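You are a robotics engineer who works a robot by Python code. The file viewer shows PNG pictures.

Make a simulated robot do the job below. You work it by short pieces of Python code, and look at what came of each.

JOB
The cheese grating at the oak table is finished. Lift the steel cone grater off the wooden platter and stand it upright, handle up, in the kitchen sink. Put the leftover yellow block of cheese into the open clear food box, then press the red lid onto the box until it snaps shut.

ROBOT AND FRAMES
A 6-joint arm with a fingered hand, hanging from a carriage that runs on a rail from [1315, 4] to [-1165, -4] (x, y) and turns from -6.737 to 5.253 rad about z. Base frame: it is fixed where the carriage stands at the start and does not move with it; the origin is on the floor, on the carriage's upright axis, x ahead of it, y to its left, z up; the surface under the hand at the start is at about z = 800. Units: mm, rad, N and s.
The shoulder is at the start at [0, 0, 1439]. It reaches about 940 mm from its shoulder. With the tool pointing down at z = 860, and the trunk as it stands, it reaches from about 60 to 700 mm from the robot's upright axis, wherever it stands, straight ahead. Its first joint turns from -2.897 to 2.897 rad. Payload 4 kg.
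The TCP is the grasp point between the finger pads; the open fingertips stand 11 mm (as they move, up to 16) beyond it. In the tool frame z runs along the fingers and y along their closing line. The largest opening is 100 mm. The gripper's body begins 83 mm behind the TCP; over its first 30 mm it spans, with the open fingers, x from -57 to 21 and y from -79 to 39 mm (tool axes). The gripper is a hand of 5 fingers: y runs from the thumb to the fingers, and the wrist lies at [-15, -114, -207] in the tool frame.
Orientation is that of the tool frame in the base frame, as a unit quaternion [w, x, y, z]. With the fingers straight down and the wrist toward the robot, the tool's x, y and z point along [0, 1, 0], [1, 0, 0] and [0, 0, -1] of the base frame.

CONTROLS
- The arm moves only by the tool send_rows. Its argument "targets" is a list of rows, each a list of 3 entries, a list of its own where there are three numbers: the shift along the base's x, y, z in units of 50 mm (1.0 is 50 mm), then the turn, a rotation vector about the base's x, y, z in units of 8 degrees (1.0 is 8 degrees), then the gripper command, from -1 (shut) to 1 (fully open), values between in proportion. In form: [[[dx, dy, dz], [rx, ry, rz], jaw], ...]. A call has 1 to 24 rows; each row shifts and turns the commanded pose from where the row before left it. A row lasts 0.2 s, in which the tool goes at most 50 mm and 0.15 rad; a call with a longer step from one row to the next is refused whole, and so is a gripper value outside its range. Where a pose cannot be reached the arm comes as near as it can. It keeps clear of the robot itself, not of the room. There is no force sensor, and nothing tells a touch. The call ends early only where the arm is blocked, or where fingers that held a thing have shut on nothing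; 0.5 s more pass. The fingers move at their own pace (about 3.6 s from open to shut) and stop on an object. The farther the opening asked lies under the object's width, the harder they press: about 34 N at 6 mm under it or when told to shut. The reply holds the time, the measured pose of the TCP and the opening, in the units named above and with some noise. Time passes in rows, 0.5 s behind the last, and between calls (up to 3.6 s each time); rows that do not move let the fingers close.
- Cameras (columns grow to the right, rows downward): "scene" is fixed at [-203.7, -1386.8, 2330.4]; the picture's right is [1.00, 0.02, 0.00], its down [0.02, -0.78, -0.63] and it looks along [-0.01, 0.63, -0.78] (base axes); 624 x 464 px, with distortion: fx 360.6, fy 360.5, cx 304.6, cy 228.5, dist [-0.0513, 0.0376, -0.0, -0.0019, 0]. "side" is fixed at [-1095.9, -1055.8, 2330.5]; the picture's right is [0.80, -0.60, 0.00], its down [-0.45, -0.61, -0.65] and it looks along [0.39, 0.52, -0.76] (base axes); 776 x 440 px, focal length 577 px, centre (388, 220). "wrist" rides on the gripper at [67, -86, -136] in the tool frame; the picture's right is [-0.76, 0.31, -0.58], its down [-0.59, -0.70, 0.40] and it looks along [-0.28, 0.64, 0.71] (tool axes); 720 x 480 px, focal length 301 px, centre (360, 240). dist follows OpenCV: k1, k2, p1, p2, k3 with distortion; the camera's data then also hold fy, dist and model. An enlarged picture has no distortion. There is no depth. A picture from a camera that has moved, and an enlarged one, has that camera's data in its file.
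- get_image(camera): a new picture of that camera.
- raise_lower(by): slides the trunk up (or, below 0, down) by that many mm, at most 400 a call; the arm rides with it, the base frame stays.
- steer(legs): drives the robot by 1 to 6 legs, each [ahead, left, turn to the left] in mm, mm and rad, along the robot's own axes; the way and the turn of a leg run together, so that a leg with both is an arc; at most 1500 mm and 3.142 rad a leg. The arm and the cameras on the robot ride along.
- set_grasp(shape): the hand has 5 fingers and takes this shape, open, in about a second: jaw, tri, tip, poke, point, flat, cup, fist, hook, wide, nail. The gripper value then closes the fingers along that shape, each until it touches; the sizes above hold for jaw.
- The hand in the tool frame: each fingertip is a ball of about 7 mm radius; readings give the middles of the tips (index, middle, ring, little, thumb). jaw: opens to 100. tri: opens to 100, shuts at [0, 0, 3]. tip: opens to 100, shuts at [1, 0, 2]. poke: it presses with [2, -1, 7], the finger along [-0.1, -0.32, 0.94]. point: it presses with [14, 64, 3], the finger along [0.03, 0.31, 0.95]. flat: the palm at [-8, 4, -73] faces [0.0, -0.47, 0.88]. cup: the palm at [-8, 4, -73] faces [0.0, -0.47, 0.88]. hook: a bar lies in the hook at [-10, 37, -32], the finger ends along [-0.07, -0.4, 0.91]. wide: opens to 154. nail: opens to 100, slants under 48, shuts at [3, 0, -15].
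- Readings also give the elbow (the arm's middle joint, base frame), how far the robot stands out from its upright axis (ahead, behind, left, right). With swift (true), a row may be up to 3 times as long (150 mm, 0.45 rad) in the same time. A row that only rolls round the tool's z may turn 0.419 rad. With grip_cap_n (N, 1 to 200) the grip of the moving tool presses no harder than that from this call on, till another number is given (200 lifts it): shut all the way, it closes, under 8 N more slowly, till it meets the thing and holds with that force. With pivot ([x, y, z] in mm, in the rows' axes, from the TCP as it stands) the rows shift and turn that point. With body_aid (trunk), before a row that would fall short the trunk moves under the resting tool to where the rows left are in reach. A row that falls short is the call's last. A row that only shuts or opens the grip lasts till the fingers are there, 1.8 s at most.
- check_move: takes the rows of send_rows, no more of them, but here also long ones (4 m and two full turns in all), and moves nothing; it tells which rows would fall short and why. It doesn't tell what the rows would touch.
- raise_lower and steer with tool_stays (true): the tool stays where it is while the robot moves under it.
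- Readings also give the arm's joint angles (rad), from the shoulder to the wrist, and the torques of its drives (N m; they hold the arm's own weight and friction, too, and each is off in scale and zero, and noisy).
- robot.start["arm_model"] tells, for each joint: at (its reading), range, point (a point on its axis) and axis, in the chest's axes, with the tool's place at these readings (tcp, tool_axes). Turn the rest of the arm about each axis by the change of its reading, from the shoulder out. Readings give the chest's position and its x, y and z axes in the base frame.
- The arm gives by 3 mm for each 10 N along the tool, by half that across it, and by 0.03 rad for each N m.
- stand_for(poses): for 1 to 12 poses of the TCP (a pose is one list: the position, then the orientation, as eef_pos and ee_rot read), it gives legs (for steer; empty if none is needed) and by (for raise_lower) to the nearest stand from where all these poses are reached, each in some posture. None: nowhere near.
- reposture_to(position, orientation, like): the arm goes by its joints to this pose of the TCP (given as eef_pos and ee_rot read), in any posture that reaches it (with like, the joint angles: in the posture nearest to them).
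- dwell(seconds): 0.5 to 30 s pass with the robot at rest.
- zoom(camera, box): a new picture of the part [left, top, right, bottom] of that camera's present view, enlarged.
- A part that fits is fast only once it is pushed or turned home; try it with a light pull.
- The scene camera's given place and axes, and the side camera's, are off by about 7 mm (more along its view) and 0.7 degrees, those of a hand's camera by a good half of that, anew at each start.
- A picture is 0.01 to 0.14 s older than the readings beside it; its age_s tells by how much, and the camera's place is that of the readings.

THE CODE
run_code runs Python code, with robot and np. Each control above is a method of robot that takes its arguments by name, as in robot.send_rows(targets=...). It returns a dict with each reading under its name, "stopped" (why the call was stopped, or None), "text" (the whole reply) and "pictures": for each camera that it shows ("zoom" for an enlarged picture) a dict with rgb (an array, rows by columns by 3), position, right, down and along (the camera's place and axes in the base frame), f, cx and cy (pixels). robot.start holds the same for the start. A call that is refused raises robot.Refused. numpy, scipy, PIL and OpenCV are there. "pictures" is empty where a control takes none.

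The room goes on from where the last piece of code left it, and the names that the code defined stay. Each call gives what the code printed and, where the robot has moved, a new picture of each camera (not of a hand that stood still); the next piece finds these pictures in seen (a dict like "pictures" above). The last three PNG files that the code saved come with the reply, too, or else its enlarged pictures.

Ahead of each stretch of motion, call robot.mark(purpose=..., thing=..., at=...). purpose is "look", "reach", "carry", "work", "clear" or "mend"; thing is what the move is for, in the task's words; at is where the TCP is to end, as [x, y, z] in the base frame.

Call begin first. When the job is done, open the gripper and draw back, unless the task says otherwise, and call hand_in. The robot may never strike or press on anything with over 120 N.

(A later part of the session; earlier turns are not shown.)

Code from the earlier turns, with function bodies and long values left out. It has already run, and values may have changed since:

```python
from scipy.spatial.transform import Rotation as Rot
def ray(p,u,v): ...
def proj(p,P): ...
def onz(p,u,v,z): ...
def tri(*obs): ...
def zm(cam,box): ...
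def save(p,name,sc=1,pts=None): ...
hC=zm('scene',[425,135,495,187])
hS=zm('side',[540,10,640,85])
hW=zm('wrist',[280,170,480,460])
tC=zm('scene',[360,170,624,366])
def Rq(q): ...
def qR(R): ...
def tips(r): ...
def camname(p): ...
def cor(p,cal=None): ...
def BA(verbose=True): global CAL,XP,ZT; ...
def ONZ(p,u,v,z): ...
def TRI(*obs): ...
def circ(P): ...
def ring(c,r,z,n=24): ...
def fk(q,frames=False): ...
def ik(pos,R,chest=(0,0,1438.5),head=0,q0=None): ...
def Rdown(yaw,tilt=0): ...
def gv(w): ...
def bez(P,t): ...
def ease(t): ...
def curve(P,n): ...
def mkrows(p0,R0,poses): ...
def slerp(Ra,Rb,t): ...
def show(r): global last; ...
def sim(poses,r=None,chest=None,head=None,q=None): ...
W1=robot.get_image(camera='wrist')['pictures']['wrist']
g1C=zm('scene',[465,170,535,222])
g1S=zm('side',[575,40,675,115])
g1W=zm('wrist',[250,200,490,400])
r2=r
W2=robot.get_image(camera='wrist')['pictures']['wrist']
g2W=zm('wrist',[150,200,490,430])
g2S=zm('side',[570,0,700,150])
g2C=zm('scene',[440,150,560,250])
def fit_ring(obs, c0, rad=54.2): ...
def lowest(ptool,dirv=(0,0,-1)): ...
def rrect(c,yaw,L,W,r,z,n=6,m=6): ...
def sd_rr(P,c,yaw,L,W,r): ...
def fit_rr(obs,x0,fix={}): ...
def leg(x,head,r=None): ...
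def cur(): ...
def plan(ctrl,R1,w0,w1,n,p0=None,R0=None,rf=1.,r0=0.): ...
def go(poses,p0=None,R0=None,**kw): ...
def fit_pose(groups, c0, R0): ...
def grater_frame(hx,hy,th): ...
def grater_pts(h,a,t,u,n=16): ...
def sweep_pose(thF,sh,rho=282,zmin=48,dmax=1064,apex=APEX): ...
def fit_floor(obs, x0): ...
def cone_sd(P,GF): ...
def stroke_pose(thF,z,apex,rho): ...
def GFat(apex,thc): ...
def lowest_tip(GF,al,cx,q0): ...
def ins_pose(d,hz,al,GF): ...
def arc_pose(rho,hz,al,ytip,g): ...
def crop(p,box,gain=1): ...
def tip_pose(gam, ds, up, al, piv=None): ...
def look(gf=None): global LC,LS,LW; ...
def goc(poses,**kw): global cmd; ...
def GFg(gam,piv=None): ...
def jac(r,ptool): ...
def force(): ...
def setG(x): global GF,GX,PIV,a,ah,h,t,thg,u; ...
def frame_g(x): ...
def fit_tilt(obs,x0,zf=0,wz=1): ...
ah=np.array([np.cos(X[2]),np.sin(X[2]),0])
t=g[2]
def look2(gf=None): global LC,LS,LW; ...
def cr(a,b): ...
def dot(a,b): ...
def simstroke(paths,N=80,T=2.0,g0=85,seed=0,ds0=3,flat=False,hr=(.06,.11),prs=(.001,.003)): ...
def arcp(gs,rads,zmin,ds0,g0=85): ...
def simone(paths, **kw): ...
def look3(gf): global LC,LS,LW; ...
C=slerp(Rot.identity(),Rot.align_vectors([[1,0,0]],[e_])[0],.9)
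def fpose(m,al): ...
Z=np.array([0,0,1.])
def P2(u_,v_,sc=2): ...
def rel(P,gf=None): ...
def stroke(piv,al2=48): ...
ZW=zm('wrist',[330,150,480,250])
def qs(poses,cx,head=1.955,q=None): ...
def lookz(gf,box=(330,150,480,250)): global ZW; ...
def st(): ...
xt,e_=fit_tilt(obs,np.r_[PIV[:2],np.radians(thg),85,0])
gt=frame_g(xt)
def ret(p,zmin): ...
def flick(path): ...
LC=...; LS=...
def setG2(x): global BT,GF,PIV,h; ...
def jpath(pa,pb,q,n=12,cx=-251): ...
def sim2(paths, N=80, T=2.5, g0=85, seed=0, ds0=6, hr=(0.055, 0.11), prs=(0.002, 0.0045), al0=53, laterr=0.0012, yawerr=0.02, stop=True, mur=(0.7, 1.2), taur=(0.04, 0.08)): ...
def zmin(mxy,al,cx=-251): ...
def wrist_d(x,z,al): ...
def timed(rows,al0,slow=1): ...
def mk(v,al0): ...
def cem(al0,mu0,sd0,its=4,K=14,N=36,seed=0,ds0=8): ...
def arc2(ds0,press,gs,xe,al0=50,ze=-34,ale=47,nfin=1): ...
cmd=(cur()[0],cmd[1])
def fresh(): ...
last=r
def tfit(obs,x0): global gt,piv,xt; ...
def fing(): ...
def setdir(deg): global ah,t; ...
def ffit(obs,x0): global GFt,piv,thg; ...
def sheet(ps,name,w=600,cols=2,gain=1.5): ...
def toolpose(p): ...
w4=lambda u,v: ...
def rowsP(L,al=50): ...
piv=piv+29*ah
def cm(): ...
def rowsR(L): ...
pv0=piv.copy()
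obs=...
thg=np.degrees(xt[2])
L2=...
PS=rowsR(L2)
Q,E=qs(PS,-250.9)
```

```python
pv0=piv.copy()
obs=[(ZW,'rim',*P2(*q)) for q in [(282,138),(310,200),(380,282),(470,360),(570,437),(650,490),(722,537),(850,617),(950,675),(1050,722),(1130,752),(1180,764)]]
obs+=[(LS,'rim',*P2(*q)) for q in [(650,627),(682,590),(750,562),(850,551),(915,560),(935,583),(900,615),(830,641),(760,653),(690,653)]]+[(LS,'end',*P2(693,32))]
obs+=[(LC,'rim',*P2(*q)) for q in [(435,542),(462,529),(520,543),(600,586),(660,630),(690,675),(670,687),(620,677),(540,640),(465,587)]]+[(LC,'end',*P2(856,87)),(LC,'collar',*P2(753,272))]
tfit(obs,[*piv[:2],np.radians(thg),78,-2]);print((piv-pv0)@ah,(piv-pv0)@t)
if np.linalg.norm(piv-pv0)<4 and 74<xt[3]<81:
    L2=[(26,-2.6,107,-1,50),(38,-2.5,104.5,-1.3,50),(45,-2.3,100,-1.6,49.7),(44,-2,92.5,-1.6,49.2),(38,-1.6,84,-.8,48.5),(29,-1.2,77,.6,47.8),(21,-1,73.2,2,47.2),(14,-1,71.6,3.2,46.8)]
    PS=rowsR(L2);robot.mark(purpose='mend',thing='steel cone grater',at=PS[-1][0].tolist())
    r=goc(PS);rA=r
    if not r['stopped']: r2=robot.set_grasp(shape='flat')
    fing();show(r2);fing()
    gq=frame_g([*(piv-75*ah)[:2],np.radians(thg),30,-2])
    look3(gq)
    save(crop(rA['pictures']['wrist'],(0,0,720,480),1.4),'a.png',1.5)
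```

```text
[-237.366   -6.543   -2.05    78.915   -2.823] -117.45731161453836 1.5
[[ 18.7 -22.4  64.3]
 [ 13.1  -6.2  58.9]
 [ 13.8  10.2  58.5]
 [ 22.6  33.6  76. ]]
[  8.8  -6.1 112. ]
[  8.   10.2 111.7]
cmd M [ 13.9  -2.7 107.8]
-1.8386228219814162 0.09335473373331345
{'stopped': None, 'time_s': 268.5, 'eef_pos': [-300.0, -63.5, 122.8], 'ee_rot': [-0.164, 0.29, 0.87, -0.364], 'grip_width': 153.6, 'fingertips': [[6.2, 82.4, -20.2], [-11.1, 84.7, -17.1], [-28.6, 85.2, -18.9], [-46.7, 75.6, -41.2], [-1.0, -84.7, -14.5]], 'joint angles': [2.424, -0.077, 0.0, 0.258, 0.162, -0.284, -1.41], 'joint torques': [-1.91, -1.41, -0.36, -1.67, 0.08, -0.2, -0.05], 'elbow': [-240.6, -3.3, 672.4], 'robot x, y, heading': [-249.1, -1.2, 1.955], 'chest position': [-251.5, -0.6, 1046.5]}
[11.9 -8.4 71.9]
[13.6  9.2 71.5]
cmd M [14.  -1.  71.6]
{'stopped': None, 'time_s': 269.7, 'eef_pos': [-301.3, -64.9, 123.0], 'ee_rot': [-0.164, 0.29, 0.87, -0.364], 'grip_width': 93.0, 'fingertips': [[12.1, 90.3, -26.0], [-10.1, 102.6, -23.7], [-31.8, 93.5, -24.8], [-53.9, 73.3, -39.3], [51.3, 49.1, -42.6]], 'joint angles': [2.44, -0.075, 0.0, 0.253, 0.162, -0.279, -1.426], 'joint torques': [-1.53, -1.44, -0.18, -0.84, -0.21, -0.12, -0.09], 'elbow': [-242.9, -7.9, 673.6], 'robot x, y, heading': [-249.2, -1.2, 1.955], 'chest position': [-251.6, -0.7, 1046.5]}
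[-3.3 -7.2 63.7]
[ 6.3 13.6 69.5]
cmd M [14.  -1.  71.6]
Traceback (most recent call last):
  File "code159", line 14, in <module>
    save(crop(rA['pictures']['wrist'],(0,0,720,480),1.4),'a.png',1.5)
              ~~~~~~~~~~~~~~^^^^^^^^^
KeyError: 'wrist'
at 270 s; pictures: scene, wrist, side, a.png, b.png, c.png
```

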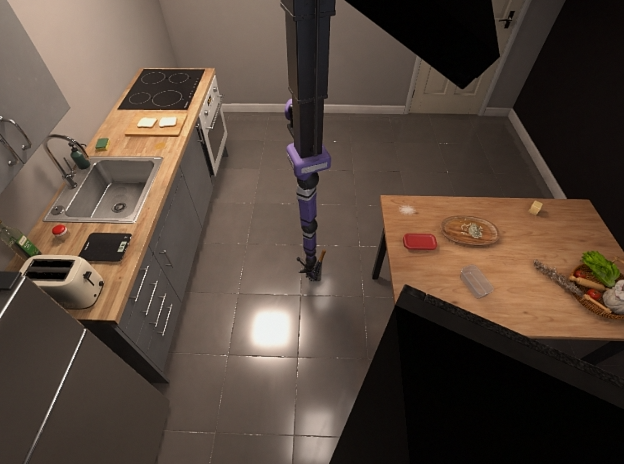

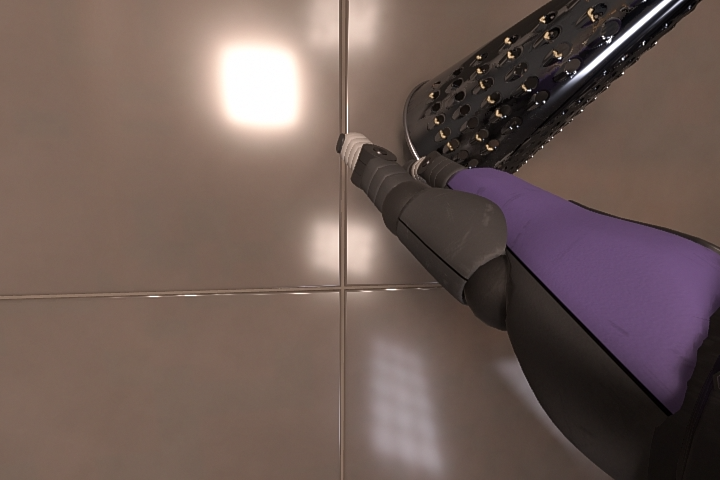

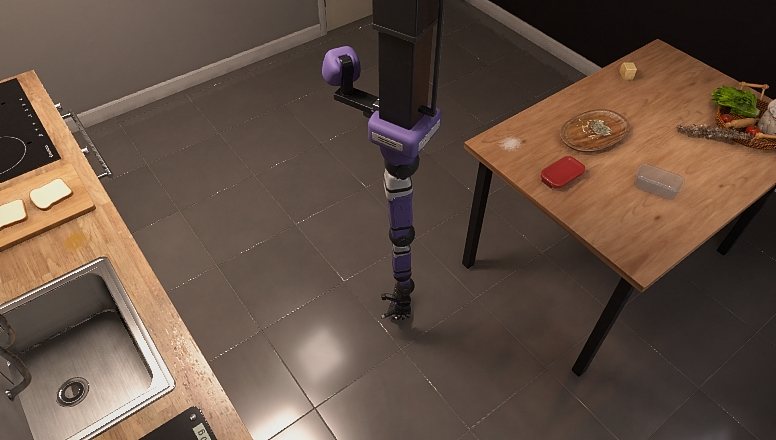

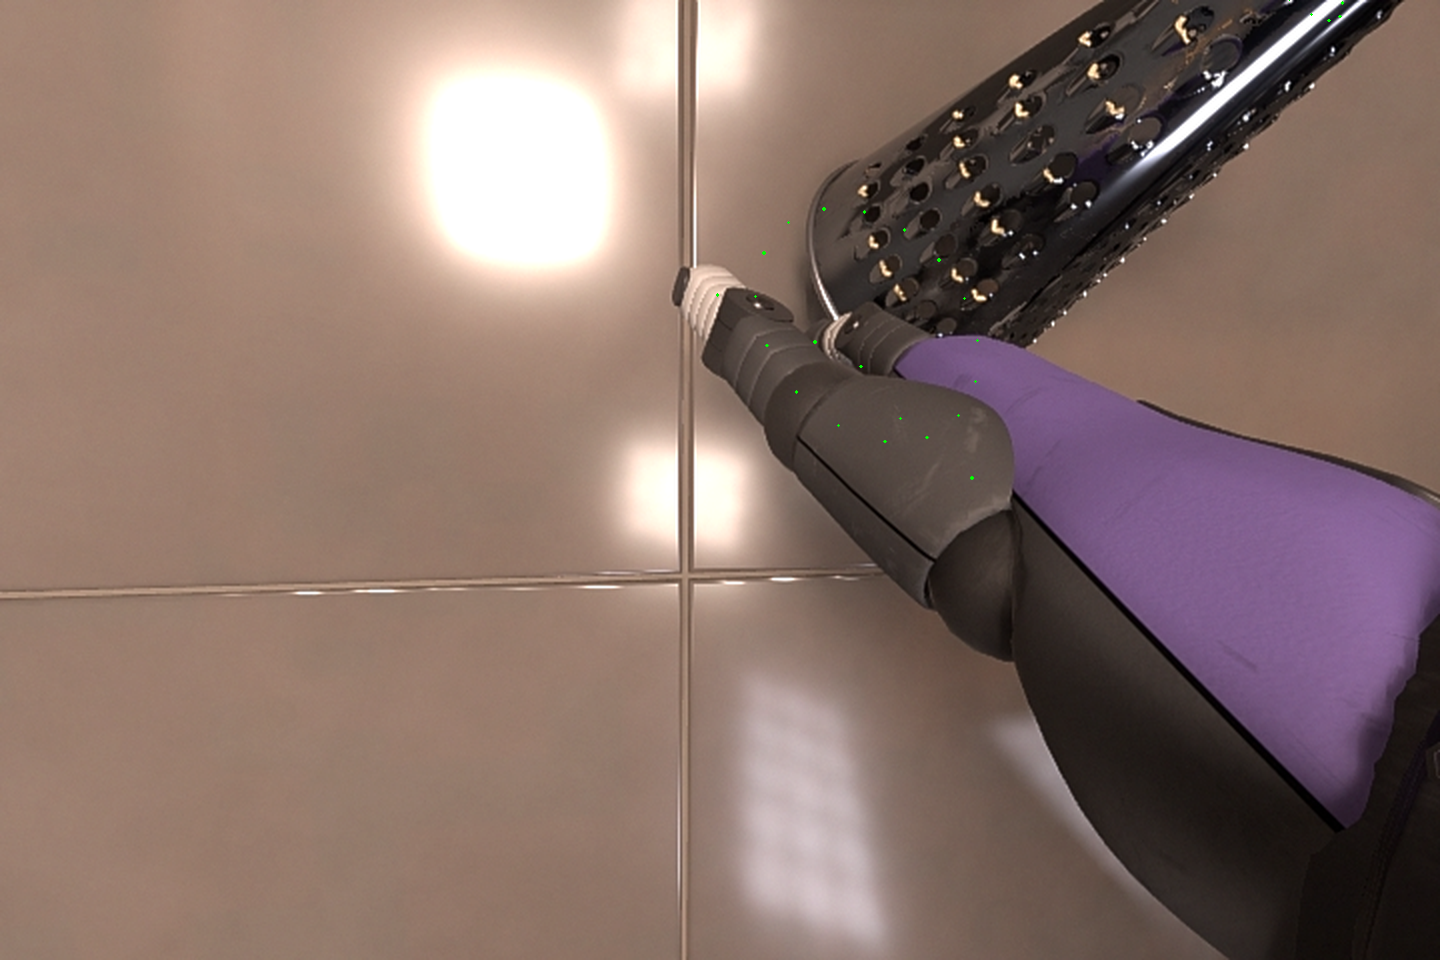

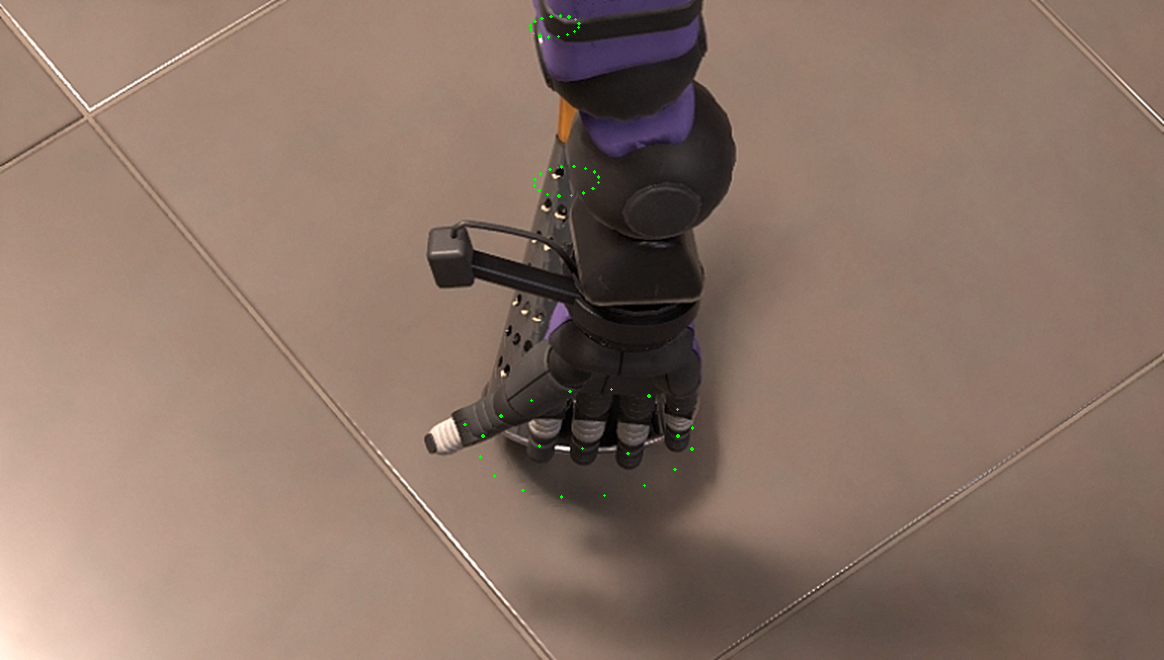

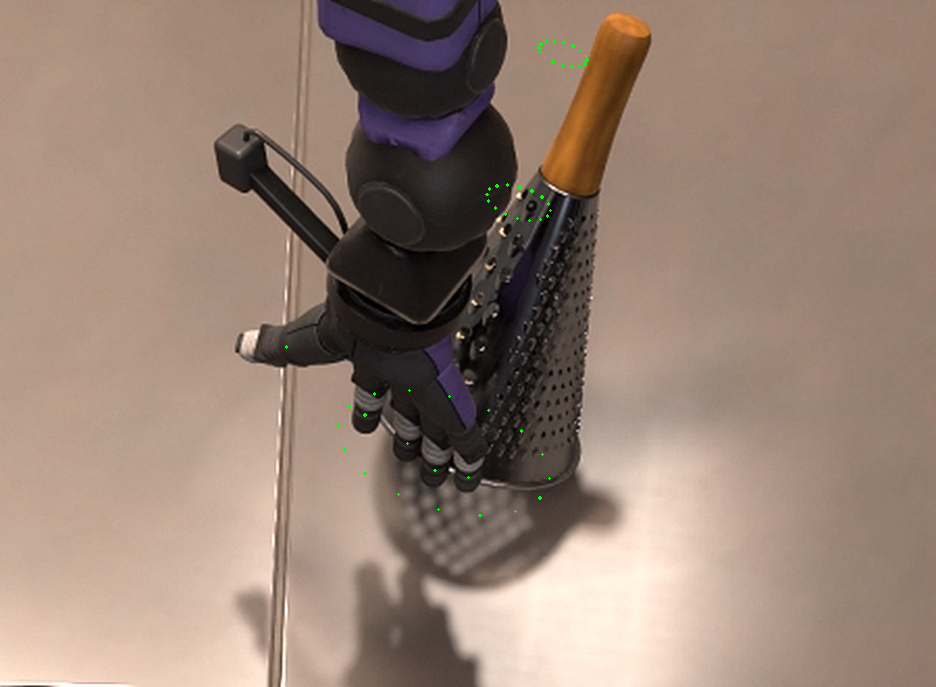

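```python
P15=lambda u,v:((u+.5)/1.5-.5,(v+.5)/1.5-.5)
pvA=piv.copy()
obs=[(LW,'rim',*P2(*q)) for q in [(848,168),(824,188),(811,235),(818,280),(836,318)]]
obs+=[(LS,'rim',*P15(*q)) for q in [(510,437),(562,449),(607,452),(655,445),(698,410)]]
obs+=[(LC,'rim',*P15(*q)) for q in [(577,455),(565,477),(530,487),(490,484),(388,428)]]+[(LC,'end',*P15(626,30)),(LC,'collar',*P15(569,183))]
xb,e_=fit_tilt(obs,[*(piv-90*ah)[:2],np.radians(thg-5),35,-2],zf=-2);print(xb,np.degrees(xb[2]),e_)
gb=frame_g(xb);print(rel(tips(last)[:4],gb));d=np.r_[xb[:2],0]-piv;print(d@ah,d@t)
pts=np.r_[grater_pts(*gb,n=32),tips(last)]
save(cor(crop(LW,(380,0,720,220),1.6)),'a.png',4,pts)
save(cor(crop(seen['wrist'],(380,0,720,220),1.6)),'b.png',4,pts)
save(cor(crop(LC,(200,0,480,420),1.8)),'c.png',3,pts)
print(LW.get('age_s'),seen['wrist'].get('age_s'))
```

```text
[-179.259   75.584   -2.158   29.94    -1.982] -123.65344910642779 1.8
[[ 14.6 -32.2  73.4]
 [  6.4 -10.3  63.1]
 [  7.8  11.3  72.4]
 [ 25.   34.8  88.4]]
-99.69464416947305 13.500987321101194
0.037 0.037
at 270 s; pictures: a.png, b.png, c.png
```

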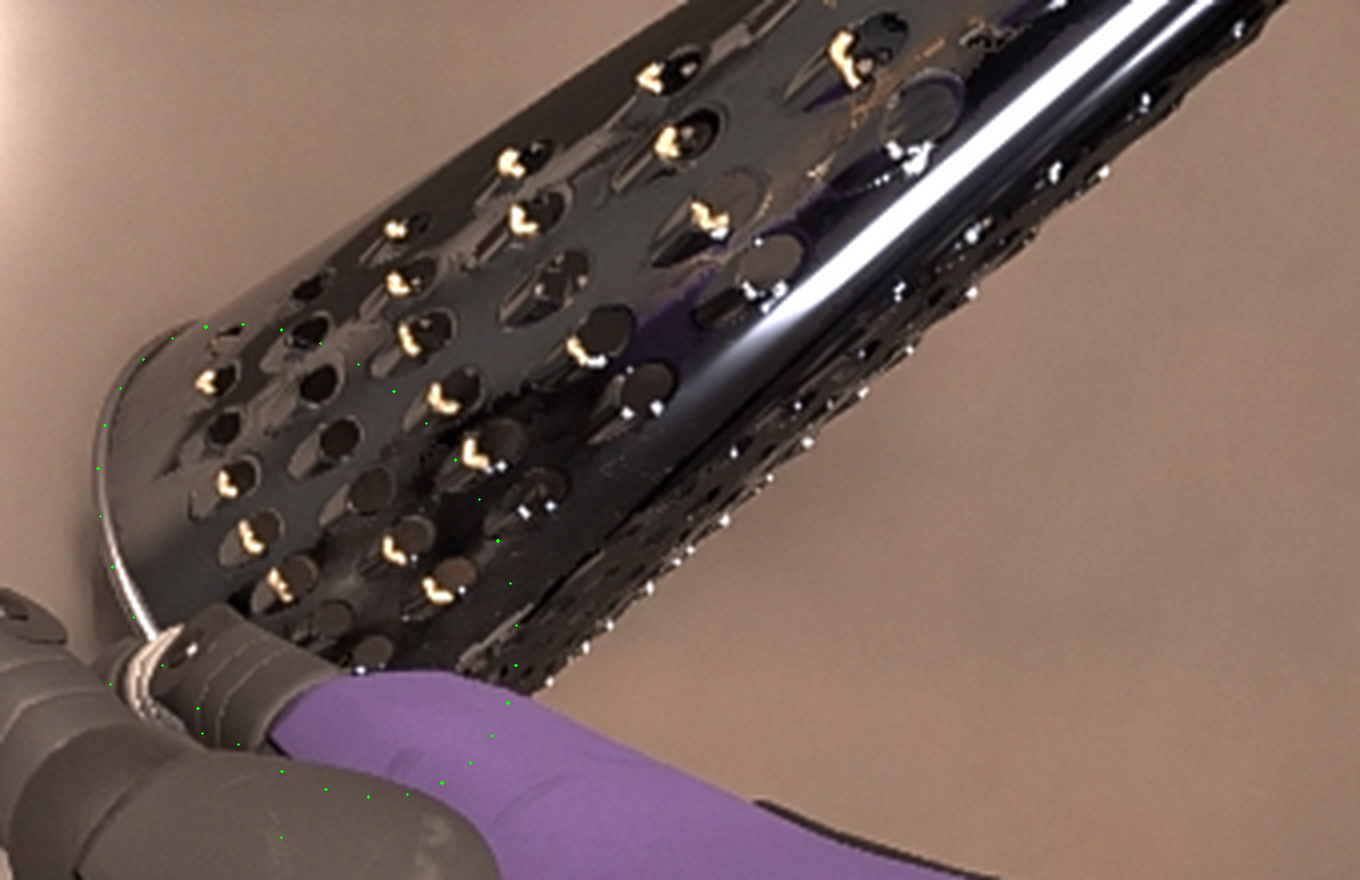

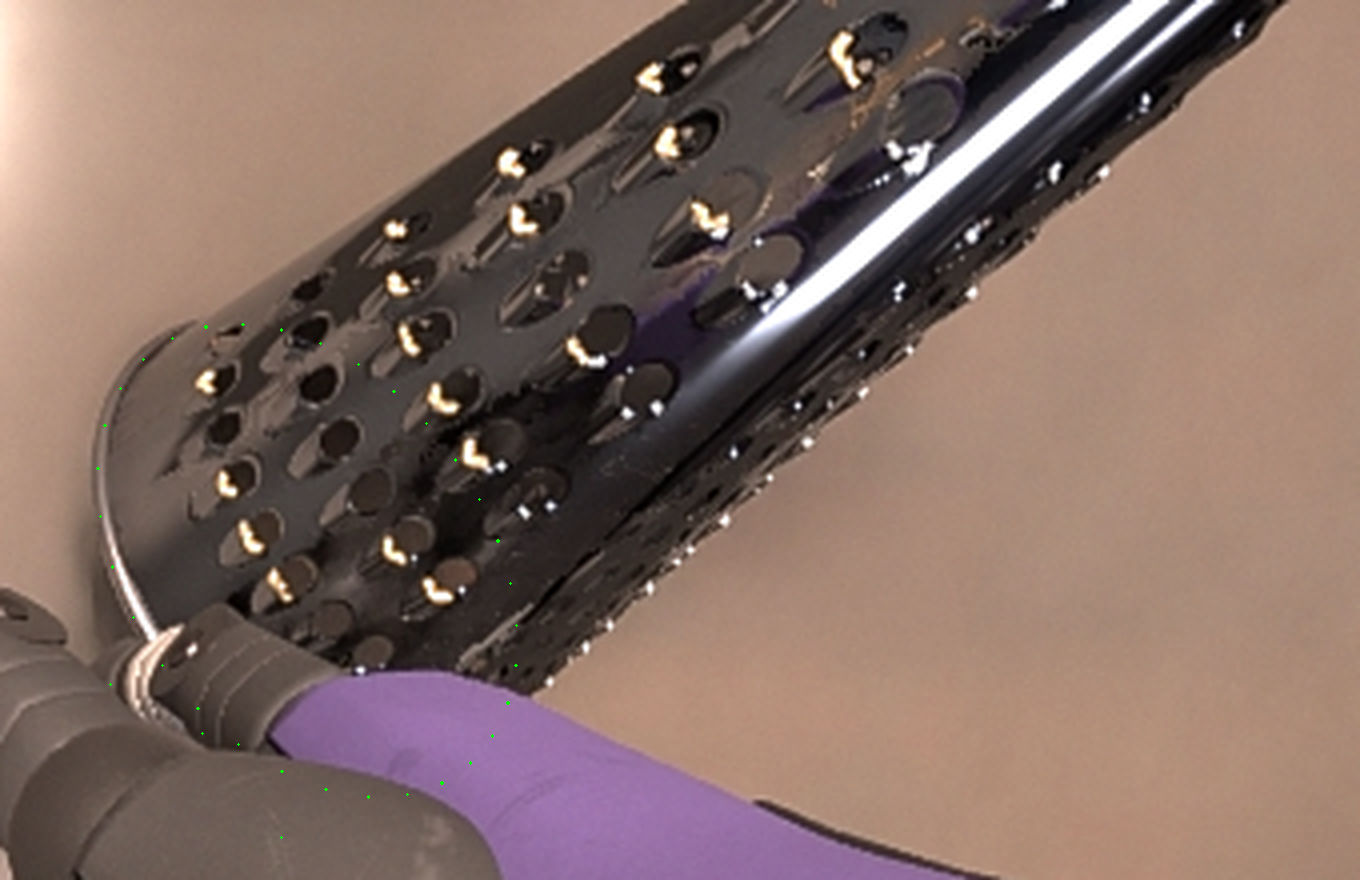

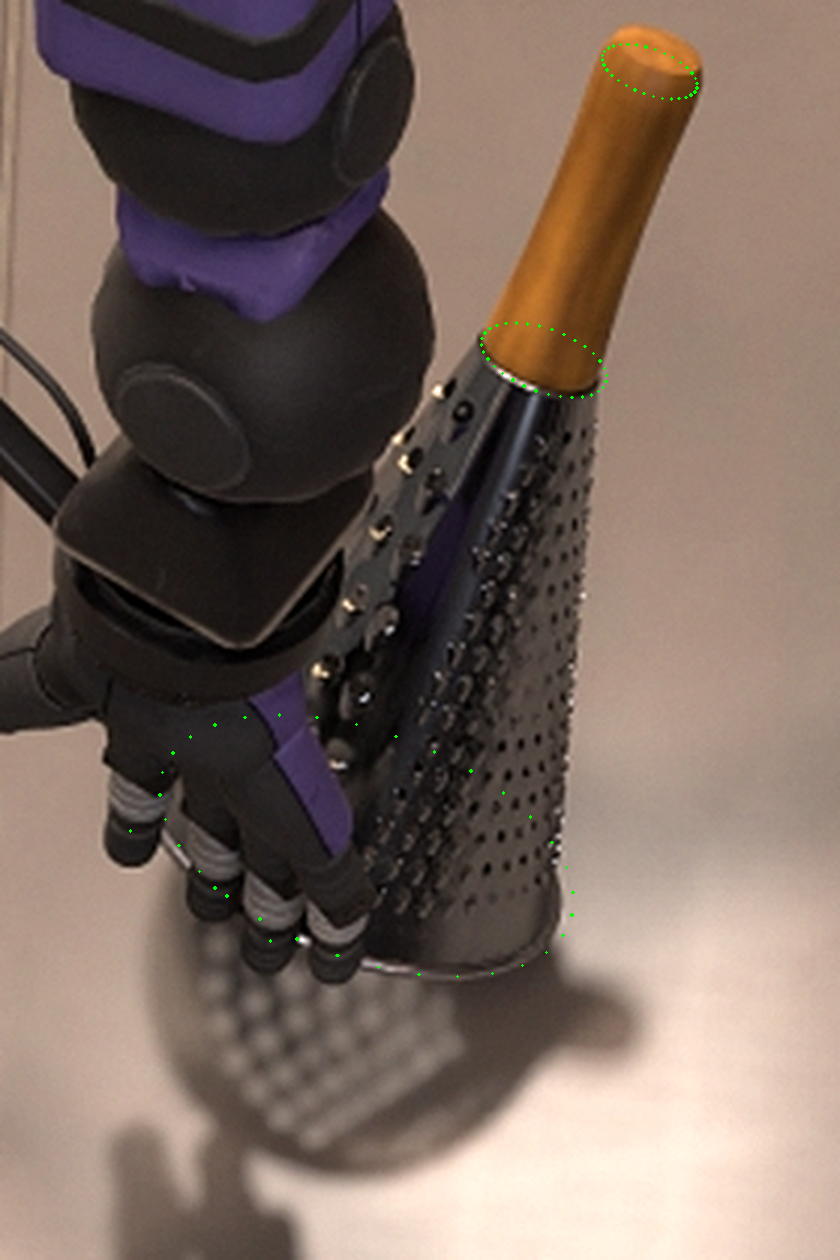

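```python
Mf=np.array([-10.1,102.6,-23.7])
def cmf():
    d=cmd[0]+cmd[1].apply(Mf)-piv;return np.array([d@ah,d@t,d[2]])
def lowpose(o,l,ro,al,q,el=.235):
    R=Rot.from_rotvec(ah*np.radians(ro))*Rdown(thg+180,-al)*C
    def ff(z):
        Q,E=qs([(piv+ah*o+t*l+Z*z-R.apply(Mf),R,1)],-250.9,q=np.r_[q[:3],.4,q[4:]]);return Q[0]
    lo,hi=58,80
    for _ in range(12):
        z=(lo+hi)/2
        if ff(z)[3]>el: hi=z
        else: lo=z
    return (piv+ah*o+t*l+Z*hi-R.apply(Mf),R,1),ff(hi),hi
c0=cmf();print(c0,qs([(*cmd,1)],-250.9))
PS=[];q=np.array(last['joint angles'])
for s_,al in [(4,47.6),(8,48.3),(11.5,48.9),(14,49.3)]:
    P_,q,z_=lowpose(c0[0]-s_*.97,c0[1]+s_*.24,3.4,al,q);PS.append(P_);print(q.round(2),z_)
robot.mark(purpose='mend',thing='steel cone grater',at=PS[-1][0].tolist())
r=goc(PS);fing();look3(gb)
```

```text
[-4.372 -6.979 63.202] (array([[ 2.457, -0.058,  0.   ,  0.214,  0.163, -0.253, -1.439]]), array([0.2]))
[ 2.22 -0.07  0.    0.24  0.15 -0.3  -1.2 ] 62.91455078125
[ 2.03 -0.07  0.    0.24  0.13 -0.33 -1.  ] 62.61376953125
[ 1.89 -0.07  0.    0.24  0.12 -0.35 -0.86] 62.4580078125
[ 1.81 -0.06  0.    0.24  0.11 -0.37 -0.78] 62.42041015625
{'stopped': None, 'time_s': 271.8, 'eef_pos': [-287.9, -52.8, 126.1], 'ee_rot': [-0.164, 0.289, 0.862, -0.382], 'grip_width': 93.0, 'fingertips': [[12.2, 92.4, -27.0], [-10.2, 99.8, -19.7], [-32.9, 94.0, -27.5], [-53.9, 73.3, -39.3], [41.1, 56.3, -44.9]], 'joint angles': [1.845, -0.084, 0.0, 0.286, 0.113, -0.393, -0.827], 'joint torques': [-1.53, -1.74, -0.18, -1.11, -0.1, -0.37, 0.0], 'elbow': [-242.5, 0.4, 673.1], 'robot x, y, heading': [-249.1, -1.2, 1.955], 'chest position': [-251.4, -0.6, 1046.5]}
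[-13.2  -1.7  63.1]
[-10.7  21.5  71.2]
cmd M [ 0.1  2.3 71.6]
at 272 s; pictures: scene, wrist, side, a.png, b.png, c.png
```

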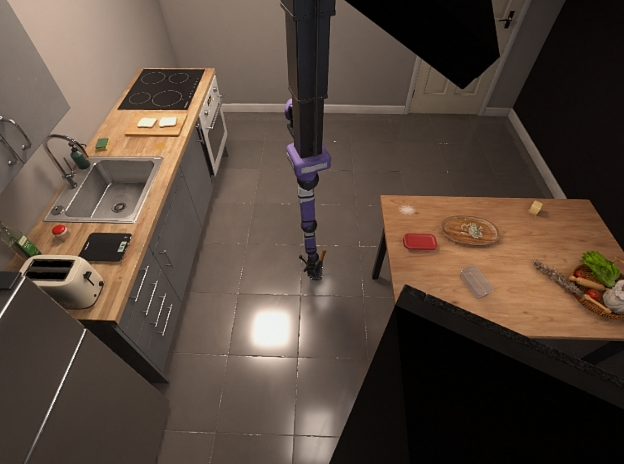

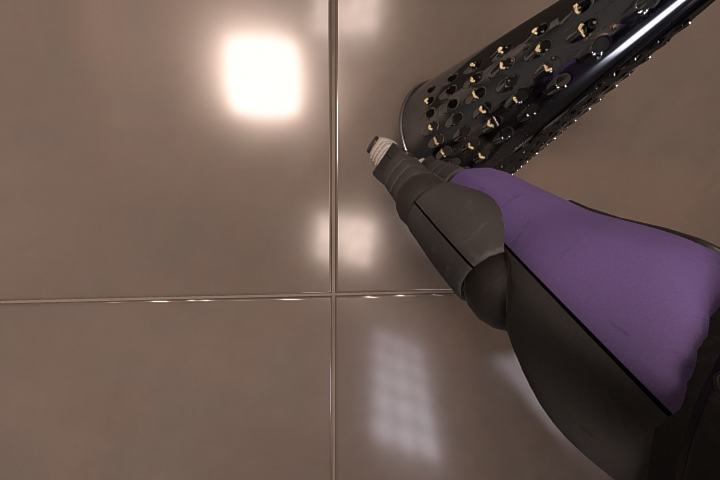

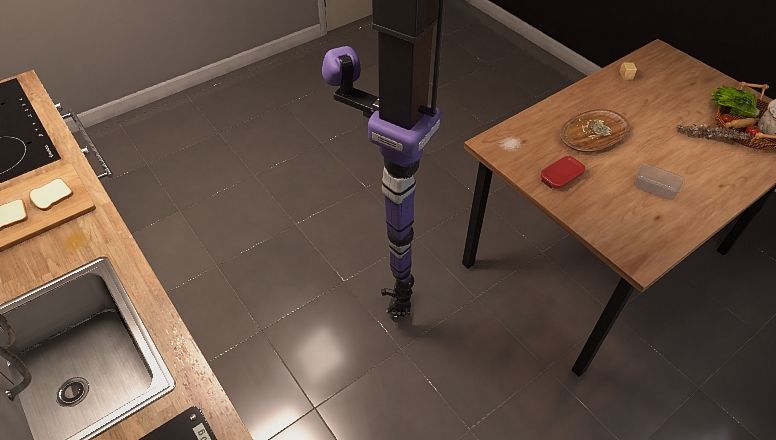

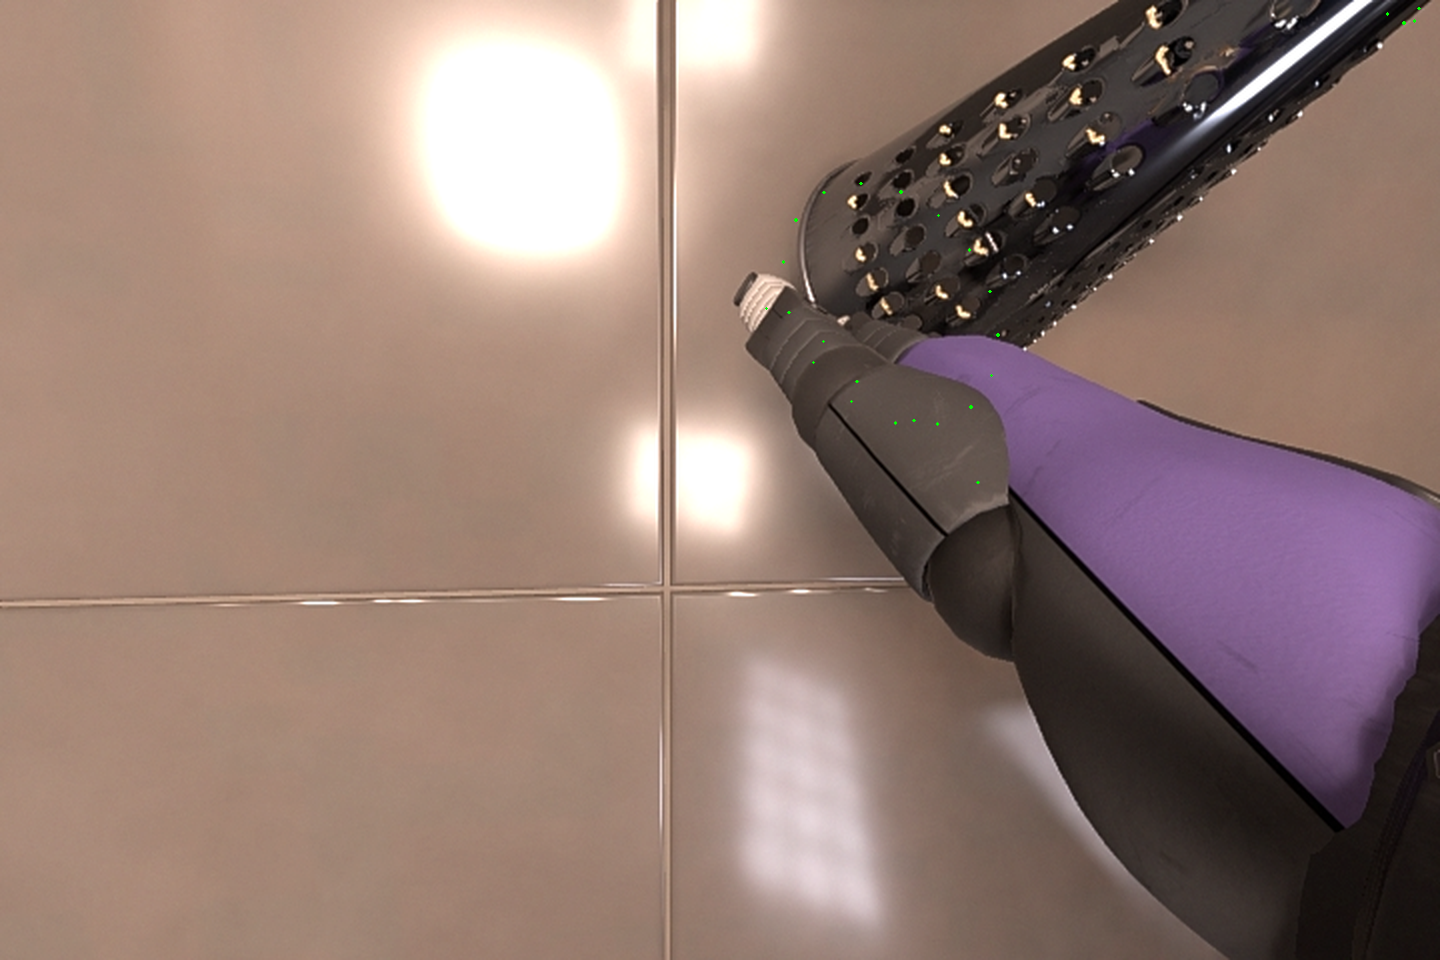

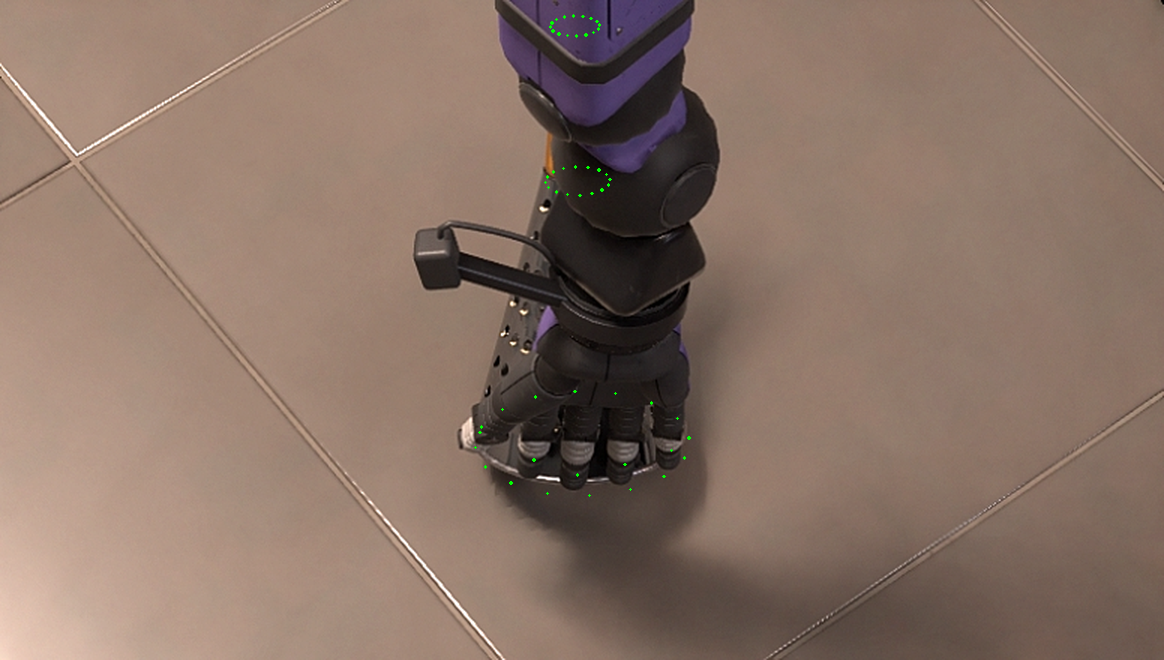

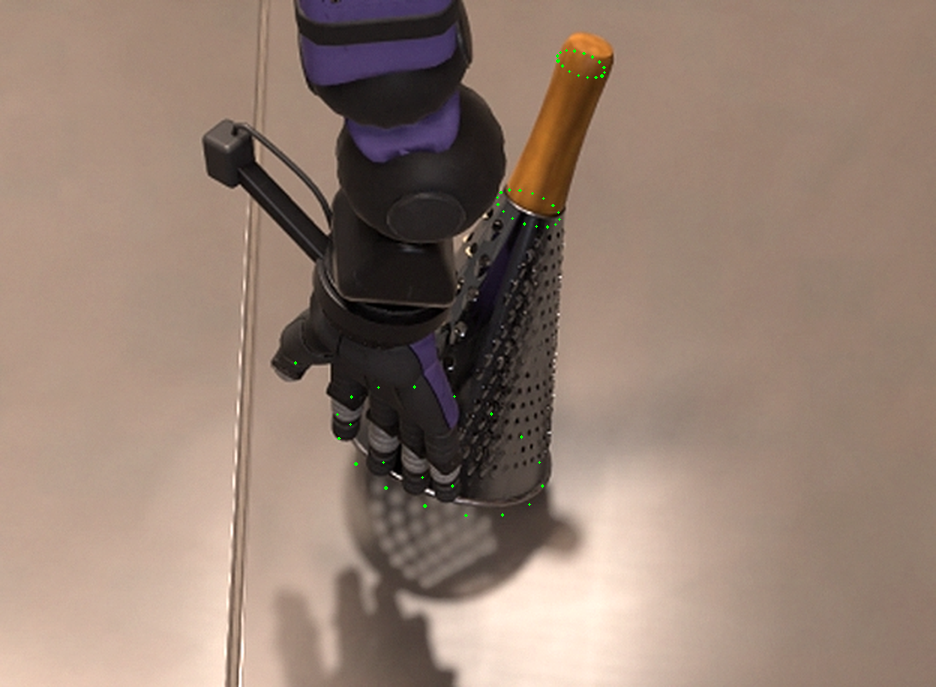

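```python
obs=[(LW,'rim',*P2(*q)) for q in [(846,168),(818,188),(803,235),(804,275),(814,303)]]
obs+=[(LS,'rim',*P15(*q)) for q in [(487,455),(510,470),(550,480),(598,480),(648,468),(686,430)]]
obs+=[(LC,'rim',*P15(*q)) for q in [(548,470),(536,492),(503,503),(470,502),(396,481),(360,449)]]+[(LC,'end',*P15(589,50)),(LC,'collar',*P15(536,200))]
xb,e_=fit_tilt(obs,xb,zf=-2);print(xb,np.degrees(xb[2]),e_)
gb=frame_g(xb);print(rel(tips(last)[:4],gb));d=np.r_[xb[:2],0]-piv;print(d@ah,d@t)
print(np.abs(LW['rgb'].astype(float).mean(2)[:150,400:]/LW['rgb'].mean()-seen['wrist']['rgb'].astype(float).mean(2)[:150,400:]/seen['wrist']['rgb'].mean()).max())
```

```text
[-172.062   85.427   -2.154   28.035   -2.047] -123.43349021724174 1.7
[[ 20.6 -28.4  67.4]
 [  9.   -6.9  64.2]
 [ 16.1  16.5  68. ]
 [ 32.4  38.4  84.3]]
-111.75025393656131 15.325131841416114
0.04530498495682633
at 272 s; pictures: none, as the robot has not moved
```

```python
c0=cmf();PS=[];q=np.array(last['joint angles'])
for s_ in (4,8,12,16,20):
    P_,q,z_=lowpose(c0[0]-s_*.98,c0[1]+s_*.2,3.8,49.5,q,el=.225);PS.append(P_);print(q.round(2),z_)
robot.mark(purpose='mend',thing='steel cone grater',at=PS[-1][0].tolist())
r=goc(PS);fing();xb[:2]+=(-19.6*ah+4*t)[:2];look3(frame_g(xb))
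```

```text
[ 1.71 -0.06  0.    0.23  0.1  -0.37 -0.67] 62.18408203125
[ 1.66 -0.05  0.    0.23  0.09 -0.38 -0.63] 62.27001953125
[ 1.62 -0.05  0.    0.23  0.08 -0.39 -0.59] 62.38818359375
[ 1.59 -0.04  0.    0.23  0.07 -0.4  -0.55] 62.5439453125
[ 1.56 -0.04  0.    0.23  0.06 -0.4  -0.52] 62.72119140625
{'stopped': None, 'time_s': 273.5, 'eef_pos': [-274.6, -37.1, 125.8], 'ee_rot': [-0.16, 0.292, 0.861, -0.385], 'grip_width': 0.0, 'fingertips': [[11.8, 93.9, -27.2], [-10.8, 102.6, -23.3], [-32.9, 94.0, -27.5], [-53.9, 73.3, -39.3], [41.1, 56.3, -44.9]], 'joint angles': [1.583, -0.068, 0.0, 0.29, 0.07, -0.431, -0.552], 'joint torques': [-1.44, -1.8, -0.71, -0.5, -0.2, -0.2, -0.05], 'elbow': [-239.6, 2.2, 671.8], 'robot x, y, heading': [-249.1, -1.2, 1.955], 'chest position': [-251.6, -0.7, 1046.4]}
[-37.2   5.1  62.9]
[-30.5  26.7  71. ]
cmd M [-19.6   6.2  72. ]
at 274 s; pictures: scene, wrist, side, a.png, b.png, c.png
```

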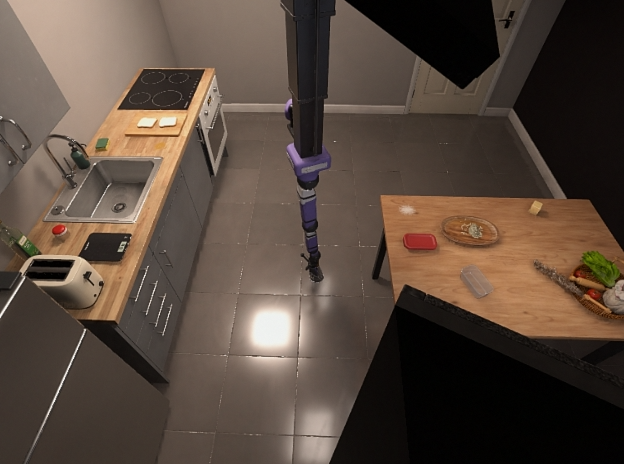

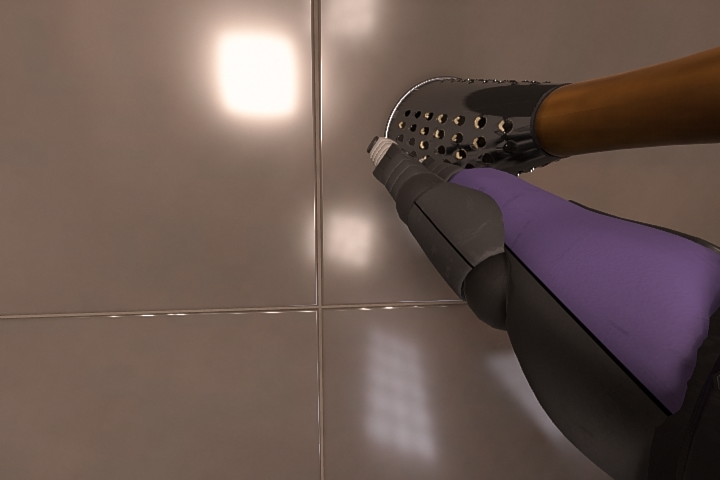

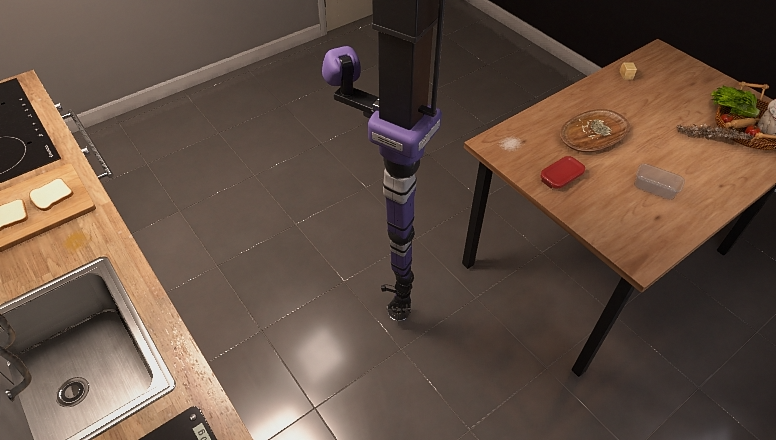

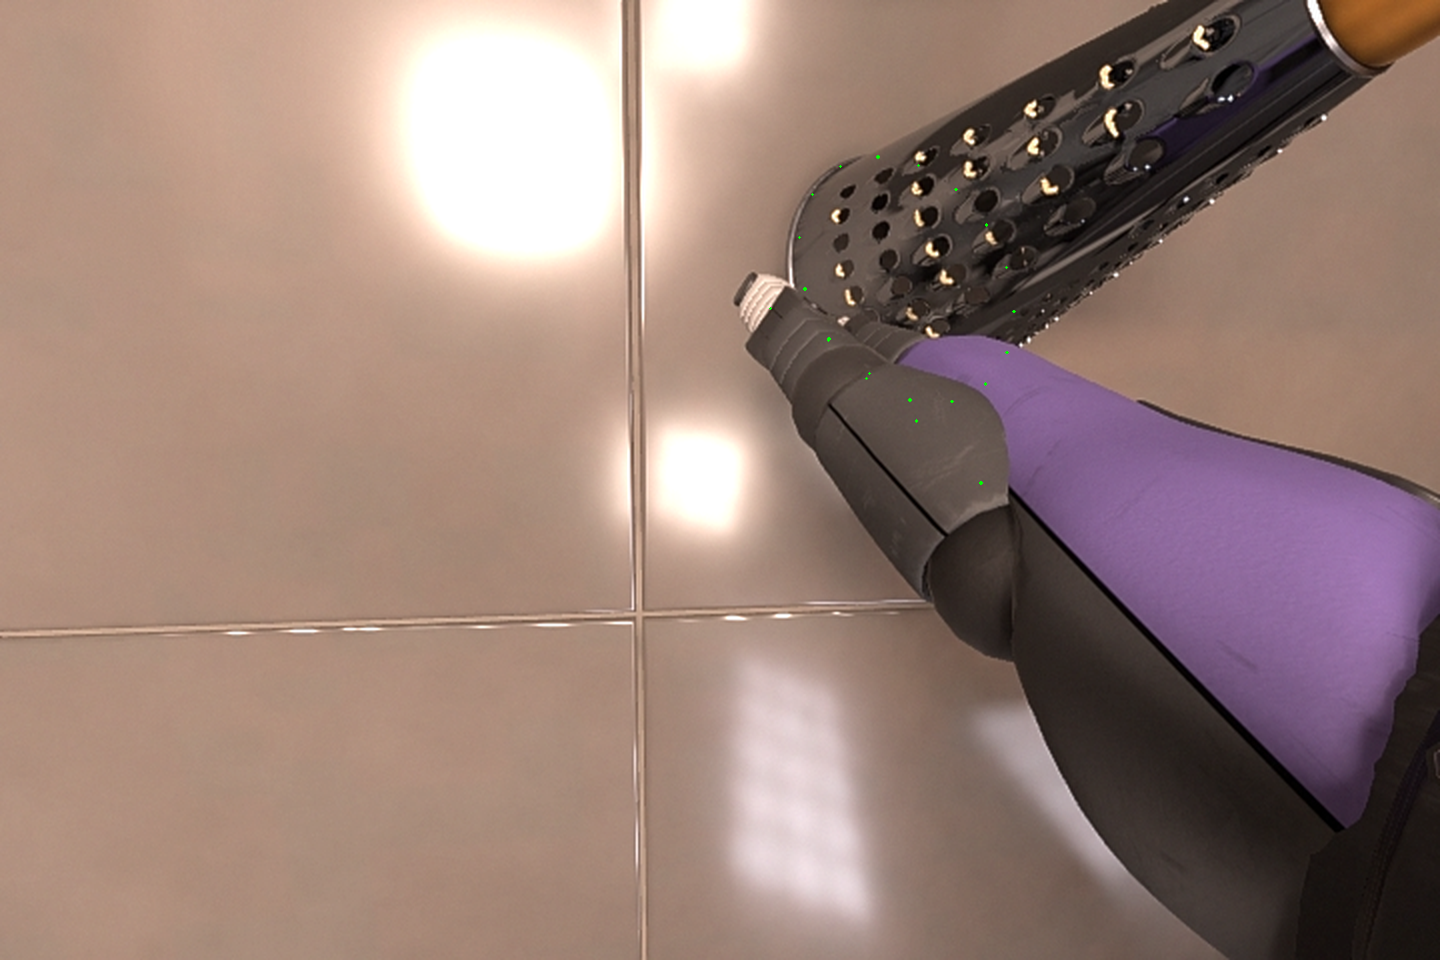

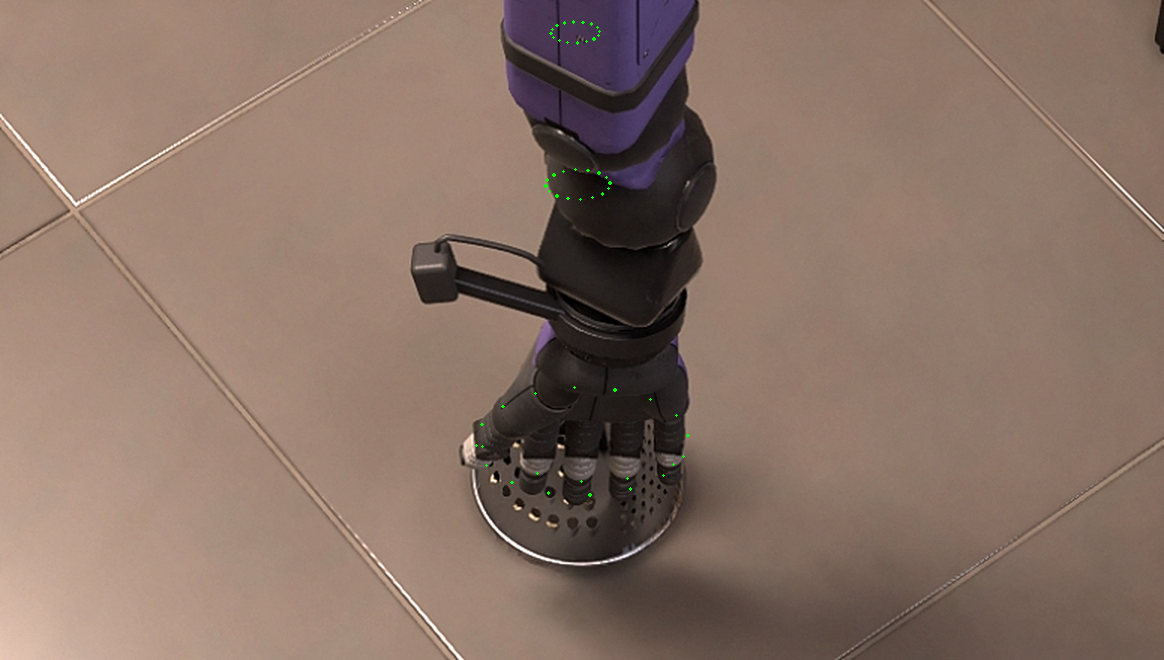

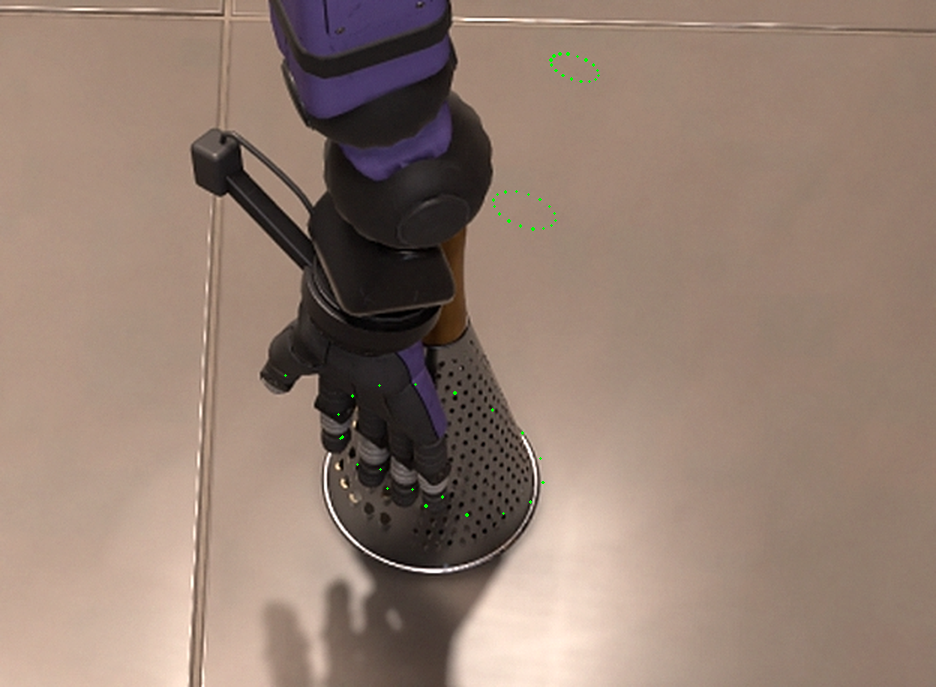

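```python
SW=seen['wrist']
obs=[(SW,'rim',*q) for q in [(388,130),(394,108),(410,90),(430,80),(448,78)]]+[(SW,'collar',552,120)]
obs+=[(LS,'rim',*P15(*q)) for q in [(474,485),(487,523),(520,551),(578,564),(630,554),(670,522)]]
obs+=[(LC,'rim',*P15(*q)) for q in [(326,480),(340,530),(380,561),(432,571),(490,558),(527,523),(537,480),(524,438)]]
xb,e_=fit_tilt(obs,np.r_[xb[:3],3,-2],zf=-2);print(xb,np.degrees(xb[2]),e_)
gb=frame_g(xb);print(rel(tips(last)[:4],gb));print('top',gb[0],'bottom',gb[0]+234.5*gb[1])
sheet([g1W,g2W,W1,W2],'a.png',720,gain=1.3)
sheet([g1S,g1C,g2S,g2C],'b.png',720,gain=1.3)
sheet([hW,hS,hC,tC],'c.png',720,gain=1.3)
```

```text
[-171.646  109.918   -1.904   -0.262   -3.393] -109.07498246847382 3.3
[[ 75.2 -35.2  36.5]
 [ 64.9 -13.5  41.5]
 [ 73.1   6.9  51.3]
 [ 95.4  26.2  63. ]]
top [-189.546   58.153  232.659] bottom [-189.195   59.167   -1.839]
at 274 s; pictures: a.png, b.png, c.png
```

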